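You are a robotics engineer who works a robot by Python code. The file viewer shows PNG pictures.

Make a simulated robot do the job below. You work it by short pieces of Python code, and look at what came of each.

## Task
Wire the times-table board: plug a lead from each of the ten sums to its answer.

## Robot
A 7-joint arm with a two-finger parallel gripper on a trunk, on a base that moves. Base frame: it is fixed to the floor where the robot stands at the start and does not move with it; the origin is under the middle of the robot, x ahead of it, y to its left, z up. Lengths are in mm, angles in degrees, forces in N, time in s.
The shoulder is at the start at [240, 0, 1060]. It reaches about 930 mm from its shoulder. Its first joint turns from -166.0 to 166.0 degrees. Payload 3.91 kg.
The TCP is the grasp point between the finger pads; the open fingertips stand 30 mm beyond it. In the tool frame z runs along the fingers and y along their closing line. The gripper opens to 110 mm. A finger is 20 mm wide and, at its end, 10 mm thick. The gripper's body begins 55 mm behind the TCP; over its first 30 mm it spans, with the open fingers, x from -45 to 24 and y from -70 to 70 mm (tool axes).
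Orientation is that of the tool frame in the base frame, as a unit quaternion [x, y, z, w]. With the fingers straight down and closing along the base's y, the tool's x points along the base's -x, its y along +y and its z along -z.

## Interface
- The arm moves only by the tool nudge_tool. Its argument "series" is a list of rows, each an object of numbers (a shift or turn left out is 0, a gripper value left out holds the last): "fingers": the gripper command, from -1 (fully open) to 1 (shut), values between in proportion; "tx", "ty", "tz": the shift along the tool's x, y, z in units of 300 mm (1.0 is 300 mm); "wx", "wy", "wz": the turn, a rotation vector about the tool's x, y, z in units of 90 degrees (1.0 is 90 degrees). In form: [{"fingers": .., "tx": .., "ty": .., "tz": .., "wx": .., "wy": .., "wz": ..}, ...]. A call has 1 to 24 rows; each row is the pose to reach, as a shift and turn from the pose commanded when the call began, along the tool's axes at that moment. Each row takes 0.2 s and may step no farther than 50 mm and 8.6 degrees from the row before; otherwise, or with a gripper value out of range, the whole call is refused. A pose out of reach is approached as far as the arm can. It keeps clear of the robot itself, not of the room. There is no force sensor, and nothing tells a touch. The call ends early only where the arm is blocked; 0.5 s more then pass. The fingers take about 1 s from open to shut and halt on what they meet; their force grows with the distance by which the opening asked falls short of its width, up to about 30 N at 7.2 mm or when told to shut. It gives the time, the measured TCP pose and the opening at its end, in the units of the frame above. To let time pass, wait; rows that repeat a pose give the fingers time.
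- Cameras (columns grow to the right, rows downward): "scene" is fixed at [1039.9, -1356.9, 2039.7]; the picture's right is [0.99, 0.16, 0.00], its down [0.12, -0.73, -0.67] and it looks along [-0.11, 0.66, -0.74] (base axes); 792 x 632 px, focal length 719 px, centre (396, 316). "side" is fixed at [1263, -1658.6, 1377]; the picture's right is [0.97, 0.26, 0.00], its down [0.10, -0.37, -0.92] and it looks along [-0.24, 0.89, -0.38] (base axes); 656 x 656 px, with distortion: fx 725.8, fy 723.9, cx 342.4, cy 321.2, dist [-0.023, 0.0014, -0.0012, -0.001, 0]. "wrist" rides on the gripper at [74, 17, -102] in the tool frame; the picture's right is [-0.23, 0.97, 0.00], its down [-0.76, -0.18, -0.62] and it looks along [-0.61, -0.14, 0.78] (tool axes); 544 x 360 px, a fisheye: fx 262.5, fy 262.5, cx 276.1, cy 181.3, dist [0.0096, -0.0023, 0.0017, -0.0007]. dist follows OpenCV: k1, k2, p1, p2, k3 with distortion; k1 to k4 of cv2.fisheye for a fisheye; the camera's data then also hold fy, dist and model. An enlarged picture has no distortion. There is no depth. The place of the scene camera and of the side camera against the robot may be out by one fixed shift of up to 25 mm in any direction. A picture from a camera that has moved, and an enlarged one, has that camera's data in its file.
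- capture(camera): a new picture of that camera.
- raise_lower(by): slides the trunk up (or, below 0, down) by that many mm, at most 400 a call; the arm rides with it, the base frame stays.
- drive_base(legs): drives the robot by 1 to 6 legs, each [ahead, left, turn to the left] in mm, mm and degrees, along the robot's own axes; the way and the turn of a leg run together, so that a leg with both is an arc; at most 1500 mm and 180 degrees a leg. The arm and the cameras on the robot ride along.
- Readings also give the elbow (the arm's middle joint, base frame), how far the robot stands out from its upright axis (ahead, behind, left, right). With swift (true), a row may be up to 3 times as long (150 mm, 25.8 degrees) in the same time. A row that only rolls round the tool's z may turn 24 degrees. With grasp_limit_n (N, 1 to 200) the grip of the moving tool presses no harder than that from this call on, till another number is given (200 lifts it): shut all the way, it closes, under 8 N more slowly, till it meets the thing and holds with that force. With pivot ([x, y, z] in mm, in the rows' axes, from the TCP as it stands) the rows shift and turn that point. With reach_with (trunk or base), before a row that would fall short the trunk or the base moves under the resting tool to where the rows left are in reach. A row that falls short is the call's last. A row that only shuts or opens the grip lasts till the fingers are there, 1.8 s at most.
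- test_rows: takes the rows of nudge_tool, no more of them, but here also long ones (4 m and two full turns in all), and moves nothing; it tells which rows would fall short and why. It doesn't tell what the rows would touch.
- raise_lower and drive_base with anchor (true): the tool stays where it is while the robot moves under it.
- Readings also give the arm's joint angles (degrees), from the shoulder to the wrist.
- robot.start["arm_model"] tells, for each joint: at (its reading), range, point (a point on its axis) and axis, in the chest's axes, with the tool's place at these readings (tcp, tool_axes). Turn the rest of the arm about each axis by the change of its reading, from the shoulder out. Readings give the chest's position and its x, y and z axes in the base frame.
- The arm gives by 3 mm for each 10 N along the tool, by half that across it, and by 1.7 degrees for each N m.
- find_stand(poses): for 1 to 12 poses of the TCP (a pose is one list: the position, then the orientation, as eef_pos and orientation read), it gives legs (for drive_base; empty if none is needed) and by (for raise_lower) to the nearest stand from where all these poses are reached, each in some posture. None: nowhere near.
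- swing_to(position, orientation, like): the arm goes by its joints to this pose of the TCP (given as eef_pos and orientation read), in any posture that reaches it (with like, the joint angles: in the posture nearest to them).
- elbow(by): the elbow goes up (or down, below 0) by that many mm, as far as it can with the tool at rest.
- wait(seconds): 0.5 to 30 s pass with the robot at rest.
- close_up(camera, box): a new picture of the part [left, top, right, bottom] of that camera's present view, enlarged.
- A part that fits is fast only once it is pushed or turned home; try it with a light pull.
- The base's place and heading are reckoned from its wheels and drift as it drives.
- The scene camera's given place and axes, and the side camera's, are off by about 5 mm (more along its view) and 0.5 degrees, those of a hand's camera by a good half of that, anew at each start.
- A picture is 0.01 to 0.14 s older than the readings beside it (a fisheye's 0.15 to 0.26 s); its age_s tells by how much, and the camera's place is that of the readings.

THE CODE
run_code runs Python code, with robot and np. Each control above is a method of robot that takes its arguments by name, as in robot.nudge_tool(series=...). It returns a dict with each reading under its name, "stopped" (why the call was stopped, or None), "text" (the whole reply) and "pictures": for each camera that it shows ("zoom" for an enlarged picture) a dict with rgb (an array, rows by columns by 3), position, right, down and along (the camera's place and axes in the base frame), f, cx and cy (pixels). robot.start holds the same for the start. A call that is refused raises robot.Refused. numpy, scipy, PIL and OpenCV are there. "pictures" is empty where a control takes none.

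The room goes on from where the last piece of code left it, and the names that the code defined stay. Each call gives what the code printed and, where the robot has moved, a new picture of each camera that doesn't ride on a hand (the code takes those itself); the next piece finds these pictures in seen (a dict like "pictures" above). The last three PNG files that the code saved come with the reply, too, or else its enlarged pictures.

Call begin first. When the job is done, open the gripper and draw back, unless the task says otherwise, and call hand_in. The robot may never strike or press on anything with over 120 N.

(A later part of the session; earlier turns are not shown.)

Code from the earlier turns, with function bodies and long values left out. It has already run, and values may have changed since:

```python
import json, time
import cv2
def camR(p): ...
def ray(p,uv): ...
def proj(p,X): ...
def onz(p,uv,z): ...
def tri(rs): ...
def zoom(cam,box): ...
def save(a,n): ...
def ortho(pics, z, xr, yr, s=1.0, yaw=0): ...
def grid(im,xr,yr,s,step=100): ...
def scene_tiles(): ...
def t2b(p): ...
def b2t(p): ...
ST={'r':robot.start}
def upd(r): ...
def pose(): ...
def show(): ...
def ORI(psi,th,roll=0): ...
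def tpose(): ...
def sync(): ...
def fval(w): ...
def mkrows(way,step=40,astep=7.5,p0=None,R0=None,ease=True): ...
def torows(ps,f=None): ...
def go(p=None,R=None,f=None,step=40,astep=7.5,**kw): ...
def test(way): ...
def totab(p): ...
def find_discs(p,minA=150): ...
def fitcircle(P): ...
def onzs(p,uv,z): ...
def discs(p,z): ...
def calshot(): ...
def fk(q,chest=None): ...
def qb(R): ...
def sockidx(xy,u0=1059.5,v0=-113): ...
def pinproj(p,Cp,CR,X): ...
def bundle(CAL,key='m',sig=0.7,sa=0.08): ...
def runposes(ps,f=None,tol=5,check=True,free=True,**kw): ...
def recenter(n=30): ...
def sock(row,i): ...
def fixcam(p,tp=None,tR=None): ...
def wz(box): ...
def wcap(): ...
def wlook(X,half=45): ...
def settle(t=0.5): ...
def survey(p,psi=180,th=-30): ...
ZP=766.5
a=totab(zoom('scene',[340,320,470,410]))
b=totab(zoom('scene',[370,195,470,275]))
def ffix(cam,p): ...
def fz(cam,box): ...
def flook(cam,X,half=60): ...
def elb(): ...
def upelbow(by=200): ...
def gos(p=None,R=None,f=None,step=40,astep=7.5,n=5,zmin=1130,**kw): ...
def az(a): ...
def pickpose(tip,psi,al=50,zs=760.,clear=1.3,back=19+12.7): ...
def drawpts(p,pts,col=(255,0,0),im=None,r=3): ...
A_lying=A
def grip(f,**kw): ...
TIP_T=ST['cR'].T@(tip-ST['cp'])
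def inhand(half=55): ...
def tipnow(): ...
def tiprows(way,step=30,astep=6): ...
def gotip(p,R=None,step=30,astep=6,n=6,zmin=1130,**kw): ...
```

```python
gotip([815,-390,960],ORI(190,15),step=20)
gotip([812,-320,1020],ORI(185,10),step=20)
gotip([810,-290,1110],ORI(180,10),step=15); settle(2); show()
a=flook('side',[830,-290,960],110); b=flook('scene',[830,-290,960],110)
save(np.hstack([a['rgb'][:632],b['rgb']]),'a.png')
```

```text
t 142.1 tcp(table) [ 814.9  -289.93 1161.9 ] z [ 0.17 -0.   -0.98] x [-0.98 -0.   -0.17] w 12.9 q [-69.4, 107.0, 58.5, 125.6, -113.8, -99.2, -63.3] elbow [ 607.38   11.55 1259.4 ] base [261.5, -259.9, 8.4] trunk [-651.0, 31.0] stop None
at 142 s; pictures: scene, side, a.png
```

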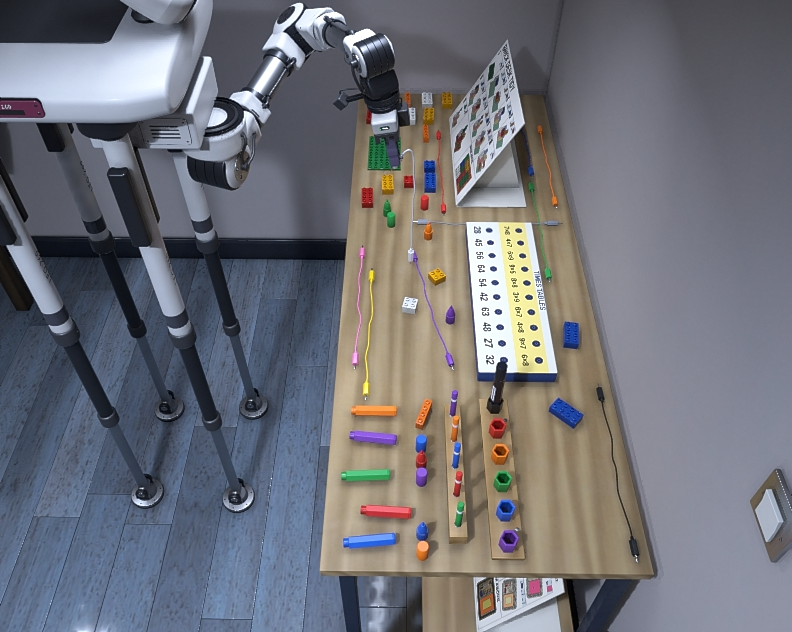

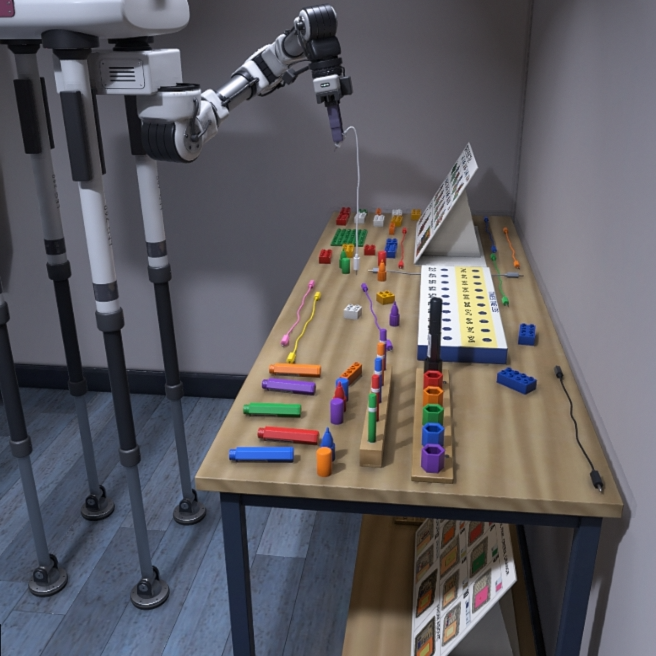

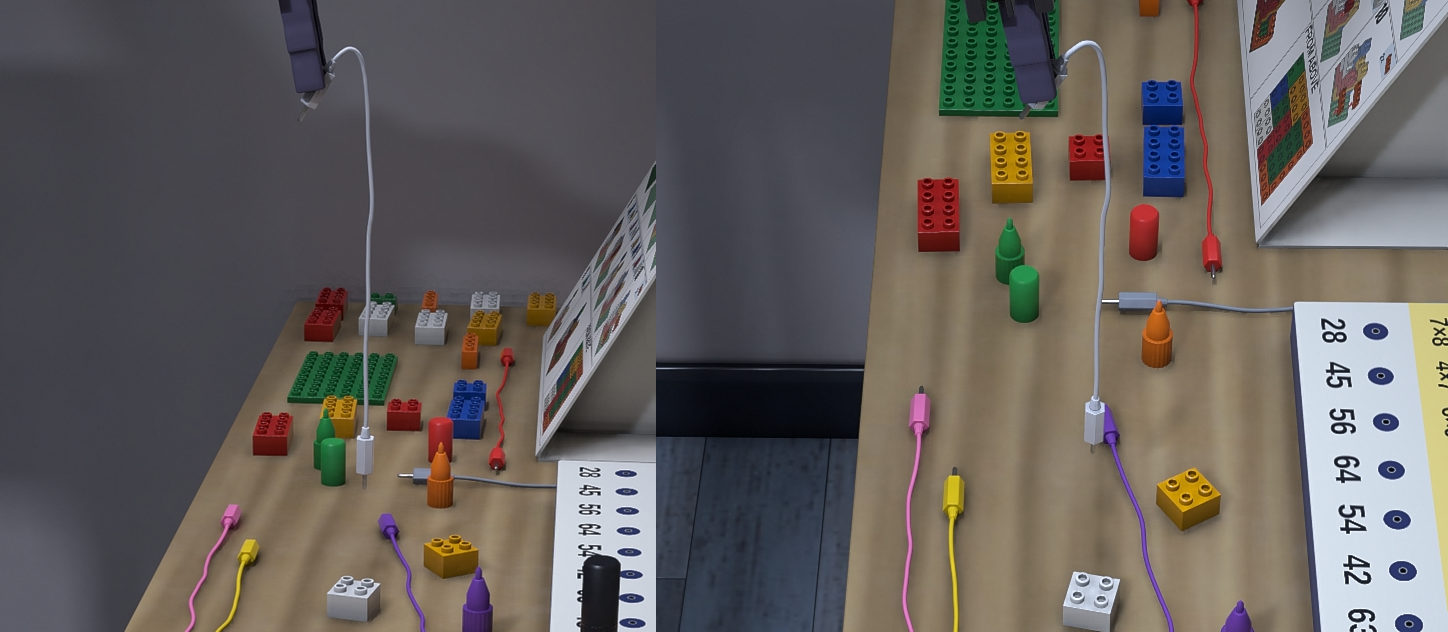

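```python
X,e=tri([ray(a,(364,487)),ray(b,(437,450))]); print(X,e, 'offset',X-tipnow())
print('held tip',tri([ray(a,(301,120)),ray(b,(1022-656,118))]),tipnow())
OFF=X-tipnow()
spot=np.array([875,-590,760.])
gotip(spot-OFF+[0,0,75],ORI(180,10),step=18); settle(1.5)
gotip(spot-OFF+[0,0,10],step=15); settle(1.0)
gotip(spot-OFF+[0,8,-3],step=6)
gotip(spot-OFF+[0,60,-25],step=12)
gotip(spot-OFF+[0,110,-70],step=12); settle(); show(); print(tipnow())
a=flook('side',[900,-500,840],80); b=flook('scene',[900,-500,840],100)
save(np.hstack([a['rgb'][:632],b['rgb']]),'a.png')
```

```text
[ 857.73 -277.27  831.53] [0.5518024924022318, 0.551802492402357] offset [  47.73   12.73 -278.47]
held tip (array([ 812.42, -292.75, 1112.  ]), [0.017887853355185317, 0.017887853355307747]) [ 810. -290. 1110.]
t 156.1 tcp(table) [ 832.13 -492.61 1021.6 ] z [ 0.17 -0.   -0.98] x [-0.98 -0.   -0.17] w 12.9 q [-33.5, 102.7, 82.5, 124.3, -94.6, -89.0, -91.8] elbow [ 772.15 -131.47 1223.  ] base [261.5, -259.9, 8.4] trunk [-651.0, 31.0] stop None
[ 827.27 -492.73  968.47]
at 156 s; pictures: scene, side, a.png
```

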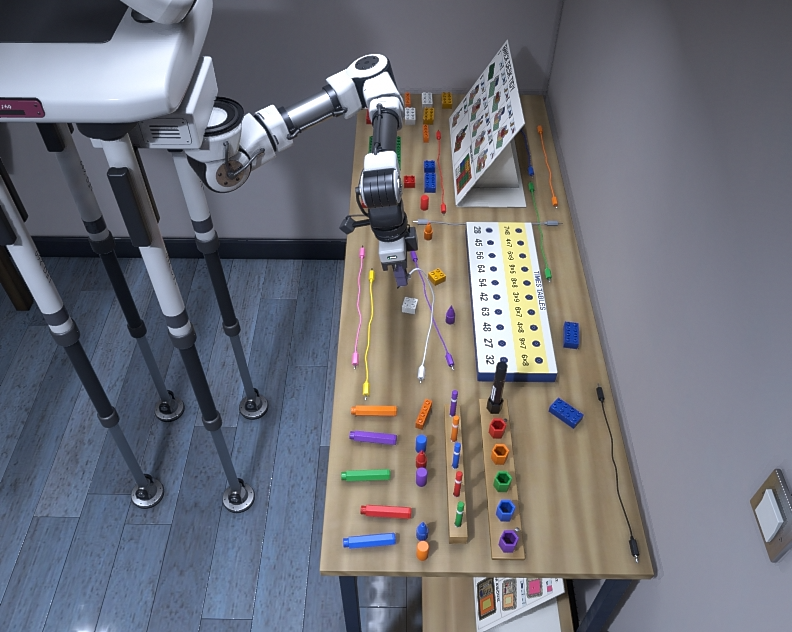

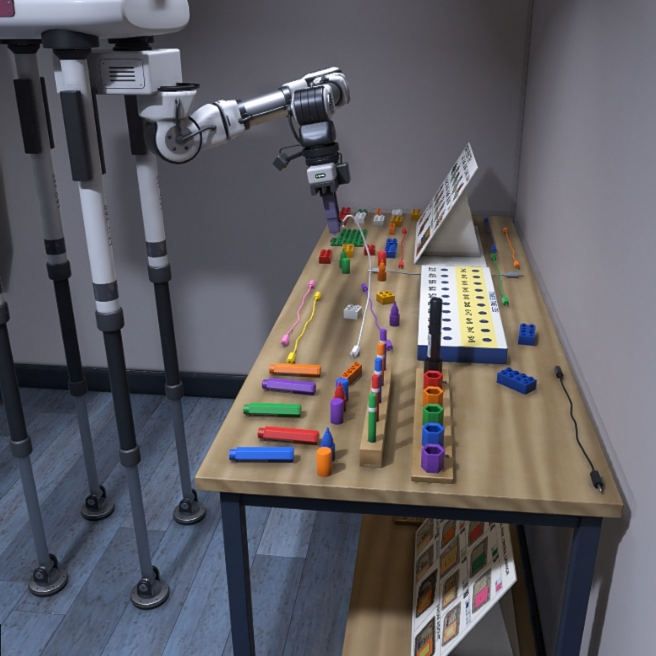

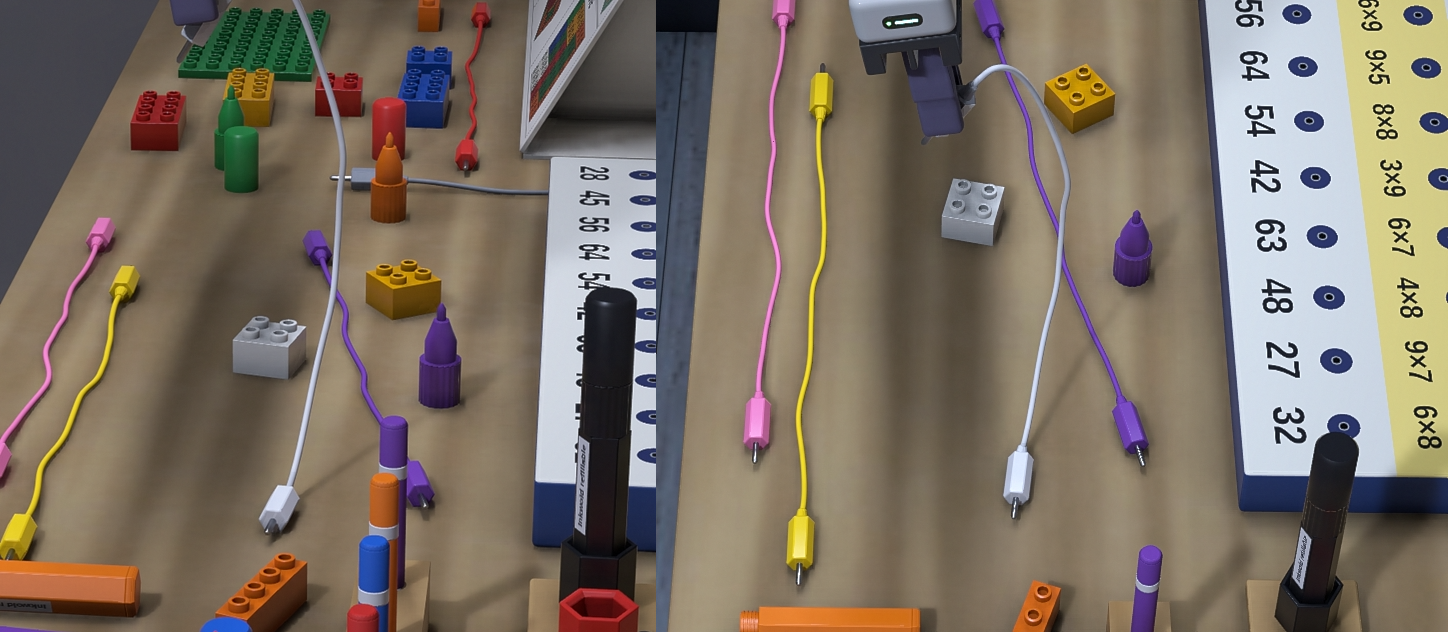

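```python
gotip([950,-480,930],ORI(180,25),step=20)
T=sock(0,7)
gotip(T+[0,-10,70],ORI(180,40),step=20); gotip(T+[0,0,10],step=15); settle(); show()
def triple(X,hw=45,hs=22):
    return wlook(X,hw),flook('scene',X,hs),flook('side',X,hs*0.85)
def rs(im,h=544): return cv2.resize(im,(int(im.shape[1]*h/im.shape[0]),h),interpolation=cv2.INTER_AREA)
a,b,c=triple(T+[0,0,15],50,66)
save(np.hstack([drawpts(a,[T,tipnow()]),rs(drawpts(b,[T,tipnow()])),rs(drawpts(c,[T,tipnow()]))]),'a.png')
```

```text
t 164.3 tcp(table) [1039.45 -445.64  853.5 ] z [ 0.64  0.01 -0.77] x [-0.77 -0.   -0.64] w 12.9 q [-9.1, 118.4, 145.8, 105.4, -48.3, -38.8, -124.6] elbow [ 789.29 -263.05 1300.8 ] base [261.5, -259.9, 8.4] trunk [-669.0, 13.0] stop None
at 164 s; pictures: scene, side, a.png
```

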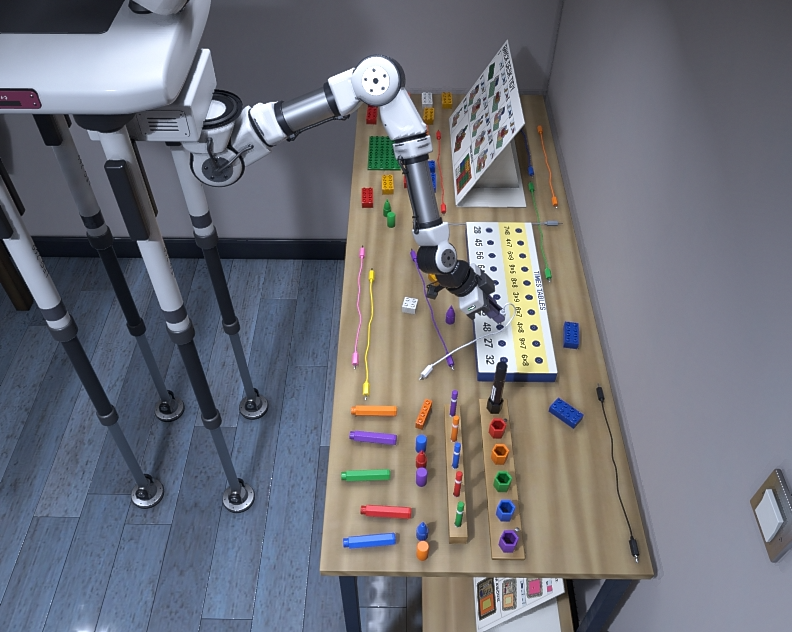

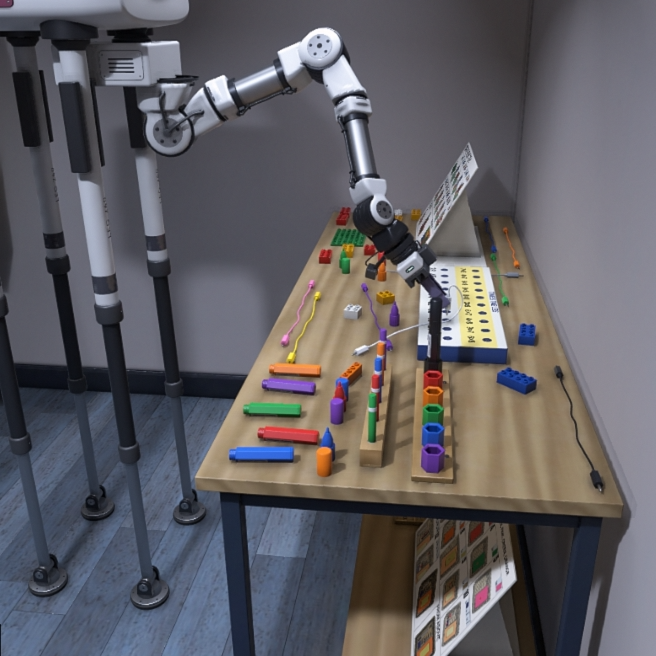

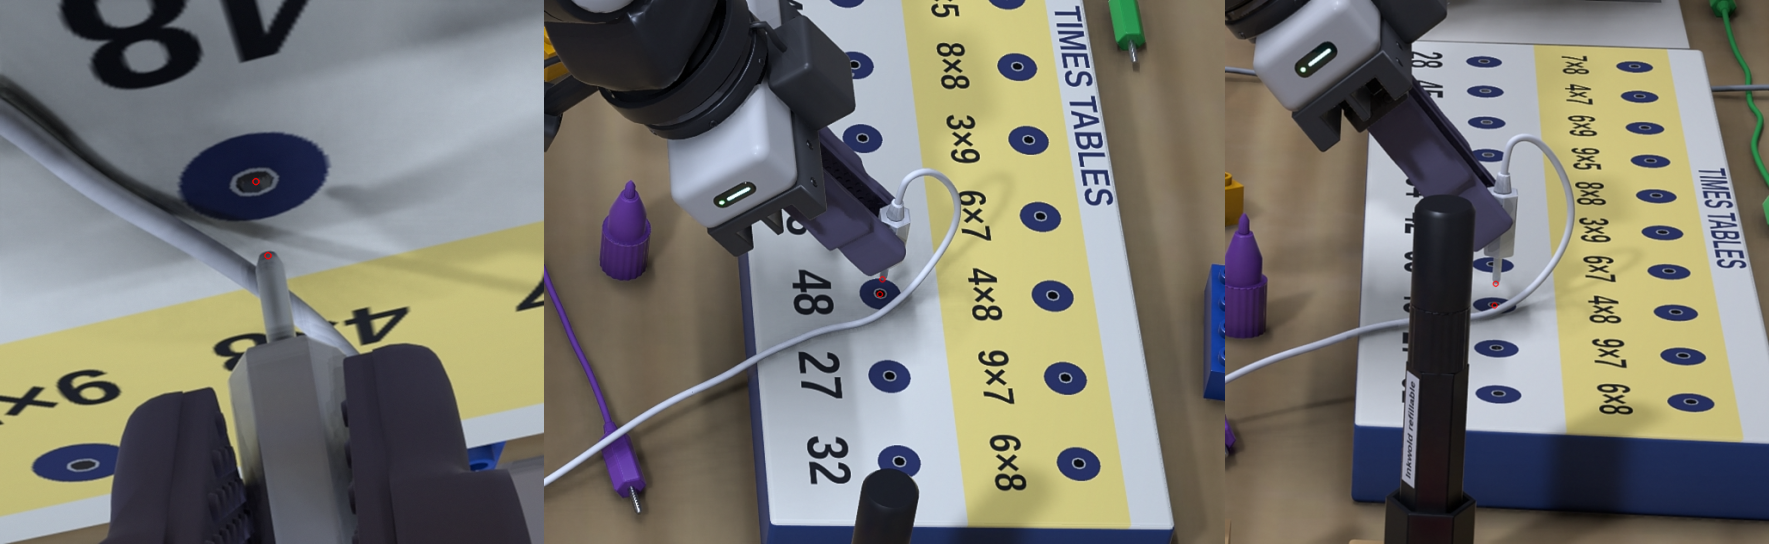

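```python
ims=[]
for dz in (2,-3,-8,-12,-15):
    gotip(T+[0.1,-0.2,dz],step=3,free=False,zmin=0); settle()
    print(dz,tpose()[0]-ST['cp'],ST['ea'],ST['r']['width'])
    p=wlook(T+[0,0,8],45); ims.append(drawpts(p,[T,tipnow()])[100:444,120:424])
save(np.hstack(ims),'a.png')
save(np.hstack([rs(flook('scene',T+[0,0,20],66)['rgb']),rs(flook('side',T+[0,0,20],55)['rgb'])]),'b.png')
```

```text
2 [0.89 0.47 0.05] [ 0.3  -0.02  0.4 ] 12.9
-3 [0.65 1.62 0.25] [ 0.21 -0.27  0.25] 12.9
-8 [0.12 0.08 1.55] [ 0.04 -0.25  0.07] 12.9
-12 [-0.38 -0.55  1.95] [ 0.19 -0.52  0.26] 12.9
-15 [-0.52 -0.13  2.45] [ 0.23 -0.52  0.15] 12.9
at 171 s; pictures: scene, side, a.png, b.png
```

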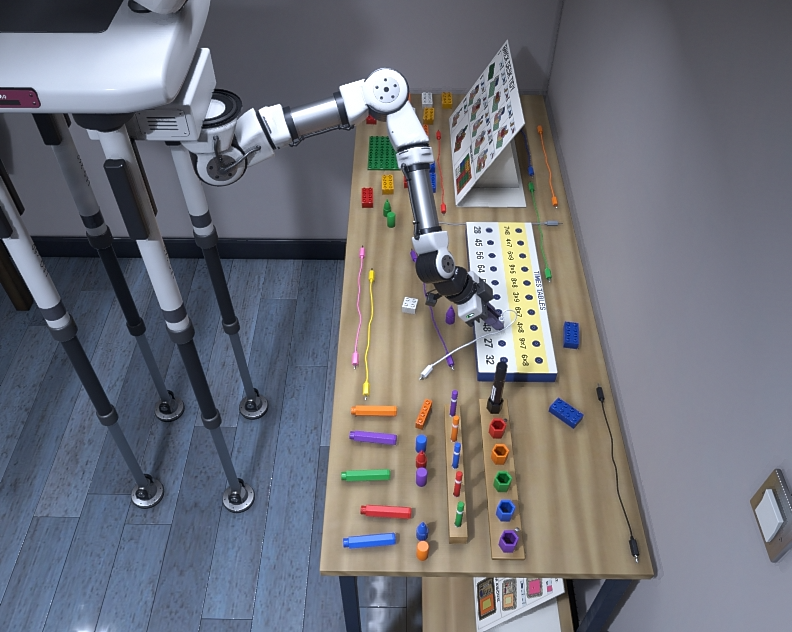

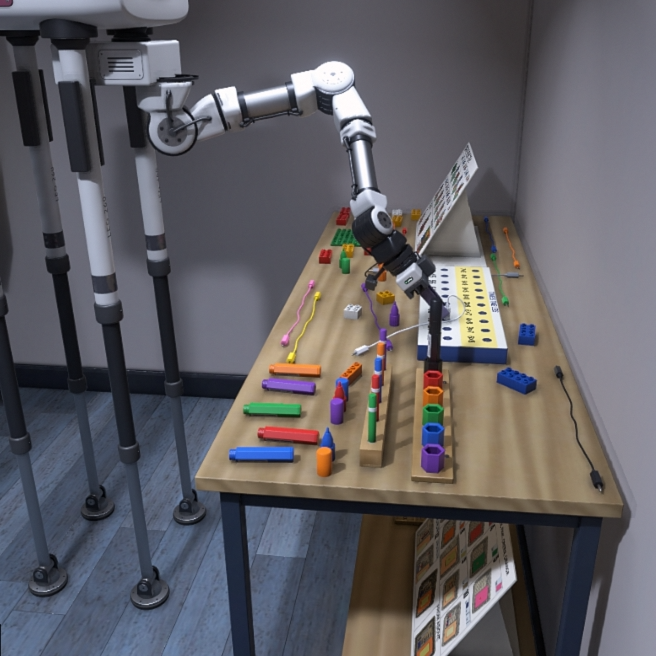

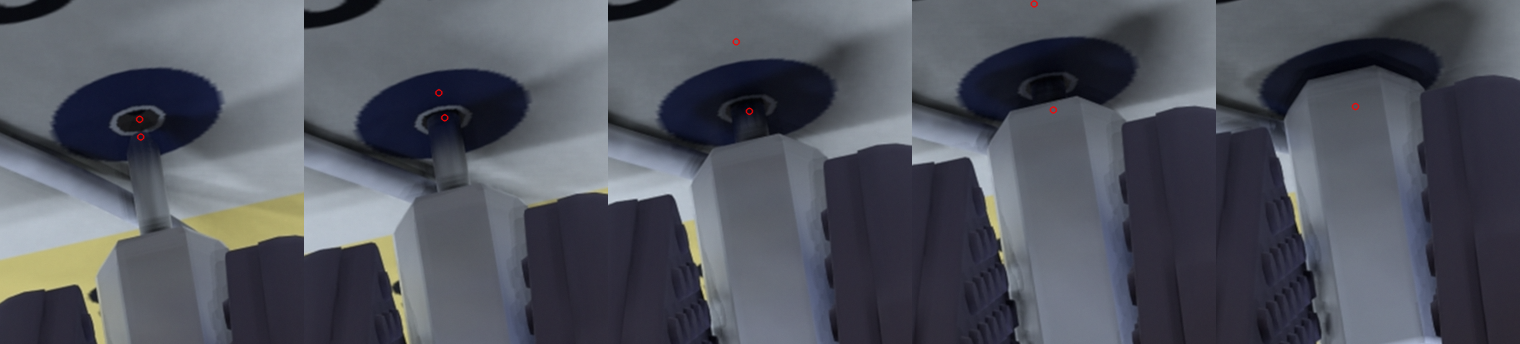

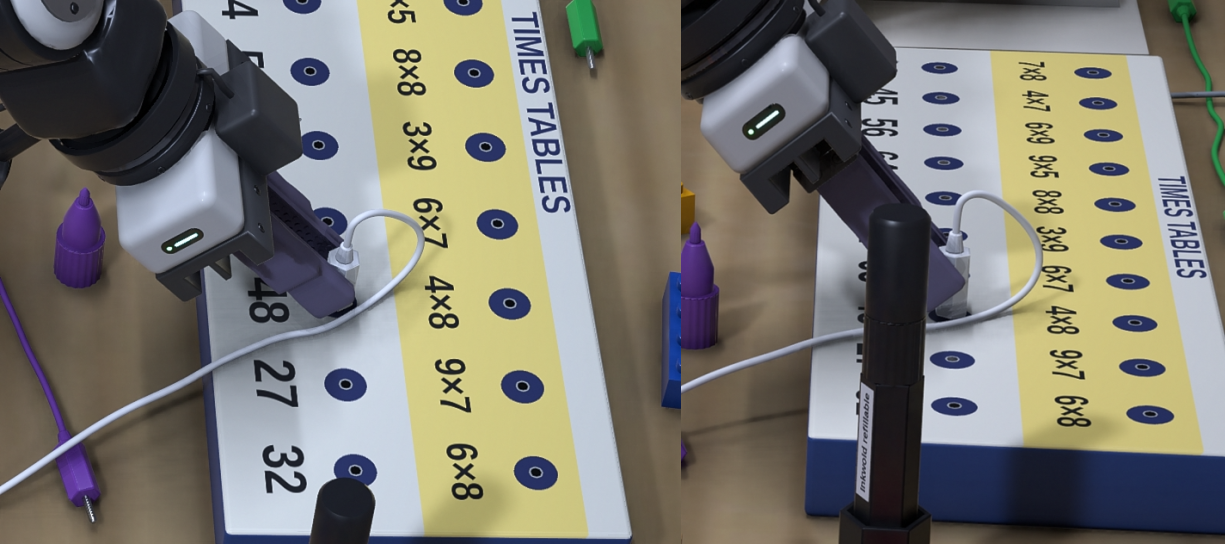

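```python
ims=[]
for dz in (-17,-19,-14,-12.5):
    gotip(T+[0.1,-0.2,dz],step=3,free=False,zmin=0,tol=9); settle()
    print(dz,tpose()[0]-ST['cp'],ST['ea'],ST['r']['width'])
    p=wlook(T+[0,0,8],45); ims.append(drawpts(p,[T,tipnow()])[100:444,120:424])
save(np.hstack(ims),'a.png')
```

```text
-17 [-0.28  0.14  3.65] [ 0.29 -0.64  0.29] 12.9
-19 [-0.38  0.16  5.55] [ 0.29 -0.74  0.29] 12.9
-14 [-0.06  0.21  0.75] [ 0.14 -0.26  0.11] 12.9
-12.5 [ 0.02  0.1  -0.65] [ 0.25 -0.27  0.15] 12.9
at 175 s; pictures: scene, side, a.png
```

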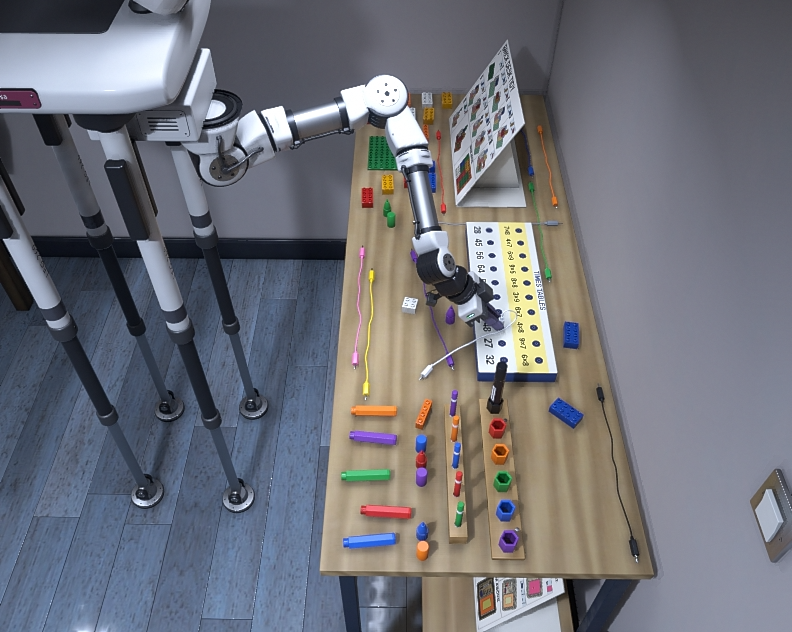

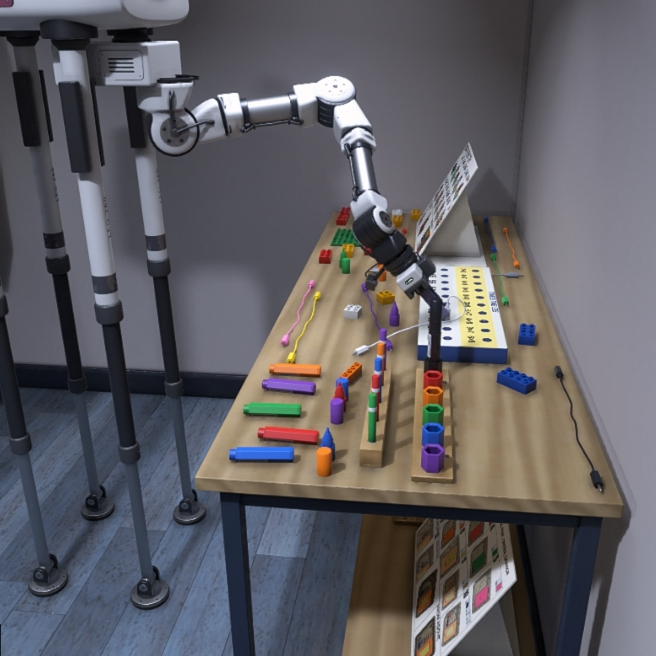

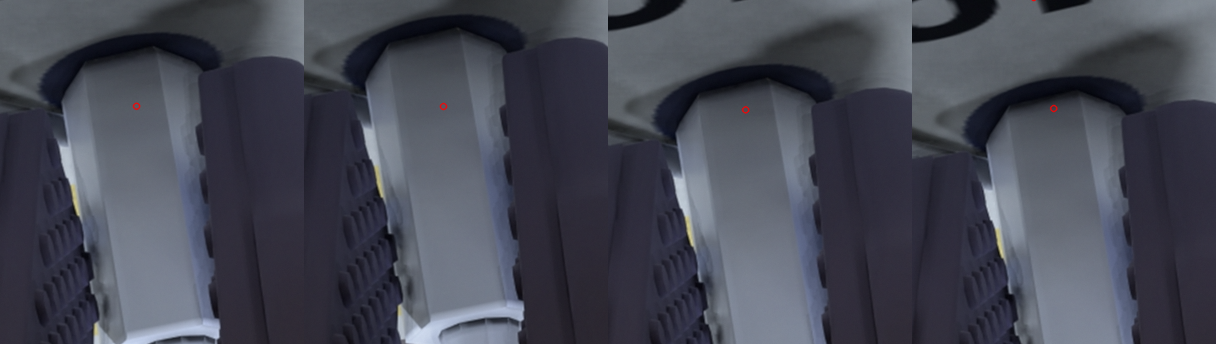

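```python
gotip(T+[0.1,-0.2,-14],step=3,free=False,zmin=0)
grip(fval(24)); 
go(ST['cp']-ST['cR'][:,2]*45,step=15); settle()
E=wlook(T+[0,0,20],60)
go(ST['cp']+[-10,0,80],step=25)
PIN=13.6; BODY=43.0; REL=50.8; RH=7.5
def hsv(im):
    h=cv2.cvtColor(im.astype(np.float32)/255,cv2.COLOR_RGB2HSV); return h[...,0],h[...,1],h[...,2]
def hd(h,c): return np.abs((h-c+180)%360-180)
def cmask(im,col):
    h,s,v=hsv(im)
    m={'pink':lambda:(hd(h,325)<22)&(s>0.2)&(v>0.2),'yellow':lambda:(hd(h,52)<10)&(s>0.6)&(v>0.2),'purple':lambda:(hd(h,275)<16)&(s>0.45)&(v>0.12),
       'red':lambda:(hd(h,358)<13)&(s>0.55)&(v>0.12),'green':lambda:(hd(h,135)<25)&(s>0.4)&(v>0.1),'blue':lambda:(hd(h,224)<14)&(s>0.55)&(v>0.08),
       'orange':lambda:(hd(h,24)<10)&(s>0.65)&(v>0.15),'white':lambda:((s<0.1)|((hd(h,225)<35)&(s<0.22)))&(v>0.36),'grey':lambda:(hd(h,220)<20)&(s>0.06)&(s<0.4)&(v>0.18),
       'black':lambda:(v<0.2)&((s<0.25)|(hd(h,220)<22)|(v<0.09))}[col]()
    return m
def plug3d(tip,ax,side,roll=0):
    """point sets of pin, body, relief; side: horizontal/closing direction"""
    ax=ax/np.linalg.norm(ax); s=side-ax*(side@ax); s/=np.linalg.norm(s); t=np.cross(ax,s)
    def ring(d,r,n,ph=0):
        a=np.radians(ph)+np.arange(n)*2*np.pi/n; return tip-ax*d+r*(np.cos(a)[:,None]*s+np.sin(a)[:,None]*t)
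    return (np.vstack([ring(0,0.8,12),ring(2.0,1.85,12),ring(PIN,1.85,12)]),
            np.vstack([ring(PIN,RH-0.9,6,roll),ring(PIN+1,RH,6,roll),ring(BODY-0.5,RH,6,roll),ring(BODY,RH-0.5,6,roll)]),
            np.vstack([ring(BODY,3.9,12),ring(REL,2.5,12)]))
def hulls(p,parts): return [cv2.convexHull(proj(p,q).astype(np.float32))[:,0] for q in parts]
def drawplug(p,parts,im=None,col=(255,0,0)):
    im=(p['rgb'] if im is None else im).copy()
    for h in hulls(p,parts): cv2.polylines(im,[np.round(h*16).astype(np.int32)],True,col,1,cv2.LINE_AA,4)
    return im
def fingermask(p,w):
    m=np.zeros(p['rgb'].shape[:2],np.uint8)
    if 'tp' not in p: return m>0
    for sg in (1,-1):
        for (z0,z1,t) in ((8,30.5,10.5),(-55,9,16)):
            P=np.array([[x,sg*y,z] for x in (-10.5,10.5) for y in (w/2-0.5,w/2+t) for z in (z0,z1)])@p['tR'].T+p['tp']
            cv2.fillConvexPoly(m,np.round(cv2.convexHull(proj(p,P).astype(np.float32))[:,0]).astype(np.int32),1)
    P=np.array([[x,y,z] for x in (-24,25) for y in (-45,60) for z in (-54,-70)])@p['tR'].T+p['tp']
    cv2.fillConvexPoly(m,np.round(np.clip(cv2.convexHull(proj(p,P).astype(np.float32))[:,0],-3000,3000)).astype(np.int32),1)
    return m>0
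def coarse(p,col,X0,psi0,dpsi=180,rad=50,z=ZP):
    s=0.5; n=int((rad+45)/s); g=np.arange(-n,n+1)*s; U,V=np.meshgrid(g,g,indexing='ij')
    uv=proj(p,np.c_[U.ravel()+X0[0],V.ravel()+X0[1],np.full(U.size,z)]).astype(np.float32)
    m=cmask(p['rgb'],col).astype(np.float32)-0.5; m[fingermask(p,ST['r']['width'])]=0
    O=cv2.remap(m,uv[:,0].reshape(U.shape),uv[:,1].reshape(U.shape),cv2.INTER_LINEAR,borderValue=0)
    k=int(40/s); a,b=np.meshgrid(np.arange(-k,k+1)*s,np.arange(-k,k+1)*s,indexing='ij'); best=(-1e9,)
    for psi in np.arange(psi0-dpsi,psi0+dpsi+0.1,3):
        d=az(psi); l=28.3-(a*d[0]+b*d[1]); t=np.abs(-a*d[1]+b*d[0])
        Tm=np.zeros(a.shape,np.float32); Tm[(l>6)&(l<56)&(t<12)]=-1; Tm[(l<PIN)&(t<2.5)]=0 if col in('white','grey','black') else -1
        Tm[(l<PIN)&(l<=6)]=0
        Tm[(l>PIN)&(l<BODY)&(t<7.3)]=1; Tm[(l>=BODY)&(l<REL)&(t<3.2)]=2; Tm[(l>=REL)&(l<58)&(t<1.6)]=2
        r=cv2.matchTemplate(O,Tm,cv2.TM_CCORR); i,j=np.unravel_index(np.argmax(r),r.shape)
        sc=r[i,j]/(0.5*np.abs(Tm).sum())
        if sc>best[0]: best=(sc,psi,np.array([X0[0]+g[i+k],X0[1]+g[j+k],z])+d*28.3)
    return best
def edgescore(p,parts,img,fm,px):
    hs=hulls(p,parts); tot=0; cnt=0
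    for k,h in enumerate(hs):
        c=h.mean(0); P=[];N=[]
        for a,b in zip(h,np.roll(h,-1,0)):
            L=np.linalg.norm(b-a); n=max(1,int(L/(0.7*px))); t=(np.arange(n)+0.5)/n; nn=np.array([b[1]-a[1],a[0]-b[0]])/max(L,1e-6)
            if nn@(a-c)<0: nn=-nn
            P.append(np.c_[a+(b-a)*t[:,None],np.full(n,L/n)]); N.append(np.tile(nn,(n,1)))
        P=np.vstack(P);N=np.vstack(N); W=P[:,2]; P=P[:,:2]
        f=lambda Q,im:cv2.remap(im,Q[:,0:1].astype(np.float32),Q[:,1:2].astype(np.float32),cv2.INTER_LINEAR,borderMode=cv2.BORDER_REPLICATE)[:,0]
        d=np.linalg.norm(f(P+N*0.35*px,img)-f(P-N*0.35*px,img),axis=1)
        W=W*(1-f(P,fm))
        if k!=1: W=W*np.array([cv2.pointPolygonTest(hs[1],(float(x),float(y)),True)<-0.3*px for x,y in P])
        tot+=(W*np.tanh(d/30)).sum()/px
    return tot
from scipy.optimize import minimize
def prep(p,X,w,blur=0.15):
    px=p['f']/((X-p['position'])@p['along'])
    lab=cv2.cvtColor(p['rgb'].astype(np.float32)/255,cv2.COLOR_RGB2Lab); lab[...,1:]*=2
    return cv2.GaussianBlur(lab,(0,0),max(0.6,blur*px)),fingermask(p,w).astype(np.float32),px
def lying(x,z=ZP): return plug3d(np.array([x[0],x[1],z]),az(x[2]),az(x[2]+90),x[3] if len(x)>3 else 0)
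def fitlying(p,col,X0,psi0,dpsi=180,rad=50,z=ZP):
    sc,psi,tip=coarse(p,col,X0,psi0,dpsi,rad,z)
    x=np.array([*(tip-az(psi)*28)[:2],psi])
    def parts(x): t=np.array([x[0],x[1],z])+az(x[2])*28; return lying([t[0],t[1],x[2]],z)
    for blur in (0.5,0.15):
        img,fm,px=prep(p,tip,ST['r']['width'],blur)
        s=minimize(lambda x:-edgescore(p,parts(x),img,fm,px),x,method='Nelder-Mead',options=dict(initial_simplex=x+np.vstack([np.zeros(3),np.diag([1,1,3.])*blur*2]),xatol=0.03,fatol=0.05)); x=s.x
    t=np.array([x[0],x[1],z])+az(x[2])*28
    print(col,'coarse %.2f'%sc,tip,psi,'fine %.1f'%-s.fun,t,round(x[2],1))
    return t,x[2],drawplug(p,parts(x))
ST['r']=dict(ST['r']); t0=time.time()
t,ps,im=fitlying(A_lying,'white',np.array([800,-570,ZP]),270); print(time.time()-t0)
b=flook('scene',[880,-560,ZP],60)
t2,ps2,im2=fitlying(b,'white',np.array([880,-560,ZP]),230)
save(np.hstack([E['rgb'],im,rs(im2)]),'a.png')
```

```text
white coarse 0.85 [ 797.  -600.3  766.5] 270.0 fine 66.7 [ 795.45 -599.02  766.5 ] 268.0
1.7190489768981934
white coarse 0.87 [ 875.97 -573.6   766.5 ] 233.0 fine 66.9 [ 877.29 -573.32  766.5 ] 234.5
at 179 s; pictures: scene, side, a.png
```

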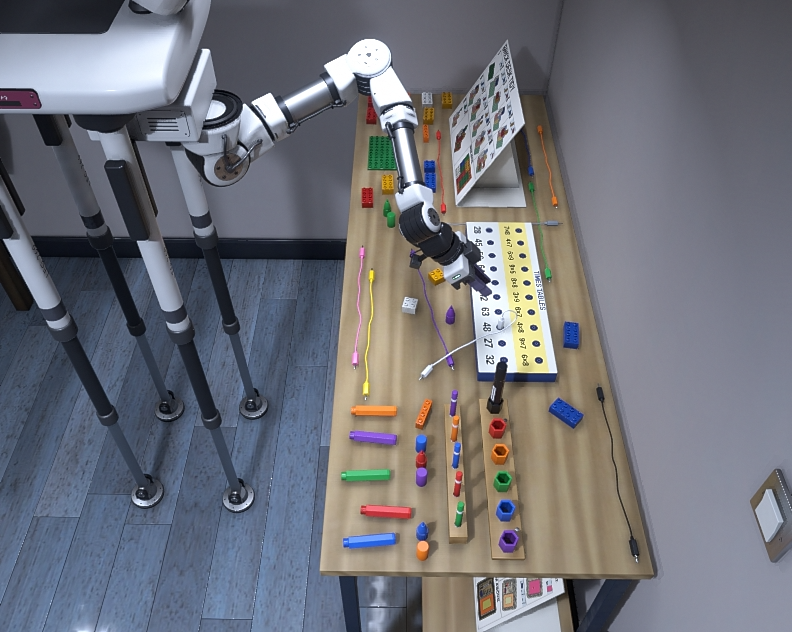

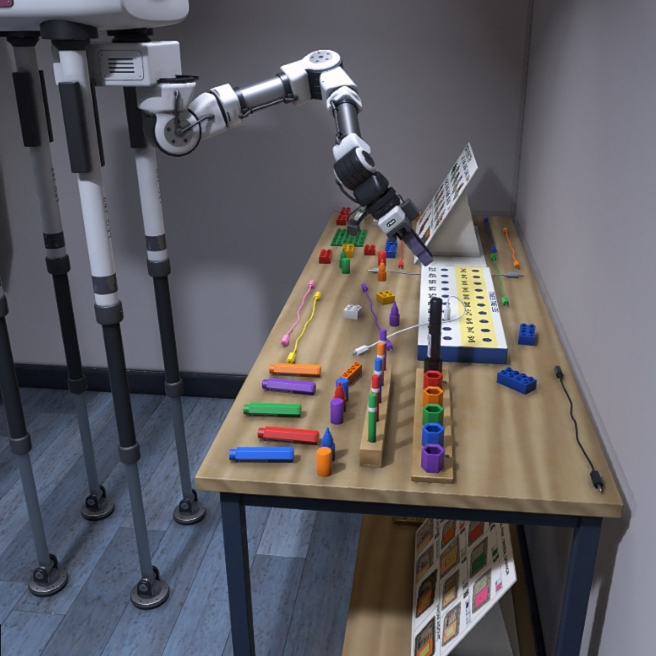

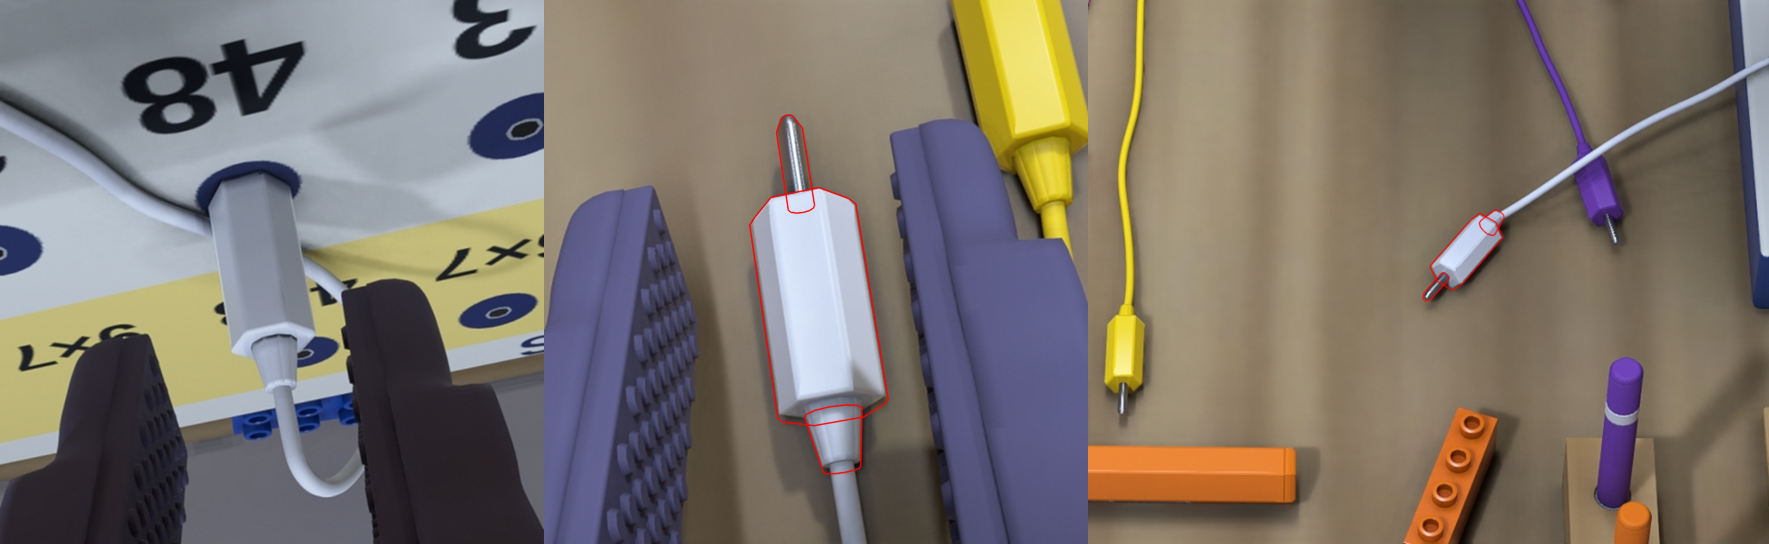

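```python
RH=7.35
def plug3d(tip,ax,side,roll=0):
    ax=ax/np.linalg.norm(ax); s=side-ax*(side@ax); s/=np.linalg.norm(s); t=np.cross(ax,s)
    def ring(d,r,n,ph=0):
        a=np.radians(ph)+np.arange(n)*2*np.pi/n; return tip-ax*d+r*(np.cos(a)[:,None]*s+np.sin(a)[:,None]*t)
    return (np.vstack([ring(0,0.7,12),ring(2.0,1.75,12),ring(PIN,1.75,12)]),
            np.vstack([ring(PIN,RH-0.8,6,roll),ring(PIN+1,RH,6,roll),ring(BODY-0.3,RH,6,roll),ring(BODY,RH-0.3,6,roll)]),
            np.vstack([ring(BODY,3.8,12),ring(REL,2.5,12)]))
def boxpts(x,y,z,s=8):
    g=[np.linspace(a,b,max(2,int(np.ceil((b-a)/s))+1)) for a,b in (x,y,z)]
    return np.array(np.meshgrid(*g,indexing='ij')).reshape(3,-1).T
def cylpts(r,z0,z1):
    a=np.linspace(0,2*np.pi,32,endpoint=False); return np.array([[r*np.cos(t),r*np.sin(t),z] for t in a for z in np.arange(z0,z1+1,10)])
def sph(c,r,n=200):
    i=np.arange(n)+0.5; ph=np.arccos(1-2*i/n); th=np.pi*(1+5**.5)*i
    return np.array(c)+r*np.c_[np.cos(th)*np.sin(ph),np.sin(th)*np.sin(ph),np.cos(ph)]
GB={'body':boxpts((-24,24),(-70,70),(-115,-55)),'box':boxpts((-45,-24),(-28,28),(-115,-55)),'flange':cylpts(45,-205,-115),'wrist':sph([0,0,-205],65,400),'cam':sph([80,16,-110],27)}
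def gparts(w):
    d=dict(GB); d['fing']=np.vstack([boxpts((-10,10),sorted((sg*w/2,sg*(w/2+t))),z,4) for sg in (1,-1) for z,t in (((8,30),10),((-55,8),16))]); return d
def dcyl(P,c,r,top): return np.hypot(np.maximum(np.hypot(P[:,0]-c[0],P[:,1]-c[1])-r,0),np.maximum(P[:,2]-top,0))
def dbox(P,u,v,top): return np.sqrt(np.maximum(np.maximum(u[0]-P[:,0],P[:,0]-u[1]),0)**2+np.maximum(np.maximum(v[0]-P[:,1],P[:,1]-v[1]),0)**2+np.maximum(P[:,2]-top,0)**2)
CYL={'purplecone':((953,-401),11,818),'orangecone':((906,-112),11,818),'greencap':((810,-64),11,802),'greencone':((797,-15),11,818),'redcap':((900,7),11,802),
     'whitebrick':((858,-365),22,785),'yellowbrick':((925,-265),22,785),'pen':((1035,-643),16,922),'bluebrick2':((1185,-665),35,785),'orangebrick':((885,-668),33,785)}
BOX={'board':((1005,1173),(-574,-83),796),'bluebrick1':((1205,1248),(-483,-415),785),'refills':((935,965),(-930,-645),865),'penrack':((1003,1065),(-975,-625),815),
     'bricksL':((898,935),(70,210),785),'brickL2':((900,920),(310,390),785),'brickL3':((840,875),(90,130),785),'brickL4':((895,1000),(400,580),785),'barrels':((720,860),(-950,-640),780),'caps':((865,890),(-980,-735),818)}
from scipy.spatial import cKDTree
CARD=dict(u0=985,u1=1175,ut=1130,zt=1027,v0=12,v1=400)
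def cardtree():
    c=CARD; t=np.linspace(0,1,70); vs=np.arange(c['v0'],c['v1']+1,5)
    prof=[(c['u0']+(c['ut']-c['u0'])*s,760+(c['zt']-760)*s) for s in t]+[(c['u0']+(c['u1']-c['u0'])*s,763) for s in t]
    P=[(u,v,z) for u,z in prof for v in vs]
    P+=[(1165+(c['ut']-25-1165)*s,v,763+(c['zt']-50-763)*s) for s in t for v in vs if c['v0']+80<v<c['v1']-80]
    return cKDTree(np.array(P))
CT=cardtree(); WALL=1297; PLUGGED={}
def clearance(P,R,w=26,n=4,skip=(),table=False):
    out=[]
    for k,Q in gparts(w).items():
        Q=Q@R.T+P
        for o,(c,r,top) in CYL.items(): out.append((dcyl(Q,c,r,top).min(),k,o))
        for o,(u,v,top) in BOX.items(): out.append((dbox(Q,u,v,top).min(),k,o))
        for o in PLUGGED: out.append((dcyl(Q,sock(*o),8,834).min(),k,'plug%d%d'%o))
        out.append((CT.query(Q)[0].min(),k,'card')); out.append((WALL-Q[:,0].max(),k,'wall'))
        if k!='fing' or table: out.append((Q[:,2].min()-760,k,'table'))
    out=sorted(o for o in out if o[2] not in skip)
    return [(round(float(d),1),k,o) for d,k,o in out[:n]]
PLUGGED[(0,7)]='white'
def hover(tip,psi,col,al=50,h=22,via=None,w=26,zs=760.):
    P,R=pickpose(tip,psi,al,zs); print('clear',clearance(P,R,w))
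    if via:
        for p,r in via: gos(p,r,f=fval(w))
    gos(P+[0,0,90],R,f=fval(w)); gos(P+[0,0,h],R,step=25); settle()
    A=wlook(tip-az(psi)*25,58); t,ps,im=fitlying(A,col,tip-az(psi)*28,psi,24,20,zs+6.5); show()
    return t,ps,im
t,ps,im=hover(t2,ps2,'white',via=[([930,-480,950],ORI(210,0))])
save(np.hstack([im,rs(flook('side',t+[40,50,60],70)['rgb'])]),'a.png')
```

```text
clear [(13.1, 'body', 'board'), (14.4, 'box', 'purplecone'), (22.5, 'flange', 'purplecone'), (25.5, 'box', 'board')]
white coarse 0.83 [ 876.12 -574.56  766.5 ] 234.49844638620408 fine 82.7 [ 877.3 -572.9  766.5] 234.4
t 188.5 tcp(table) [ 907.   -533.52  811.6 ] z [-0.45 -0.62 -0.64] x [-0.38 -0.52  0.77] w 25.9 q [-23.1, 91.5, 126.1, 82.2, -160.1, -53.8, -71.1] elbow [ 804.04 -181.24 1150.3 ] base [261.5, -259.9, 8.4] trunk [-672.0, 10.0] stop None
at 188 s; pictures: scene, side, a.png
```

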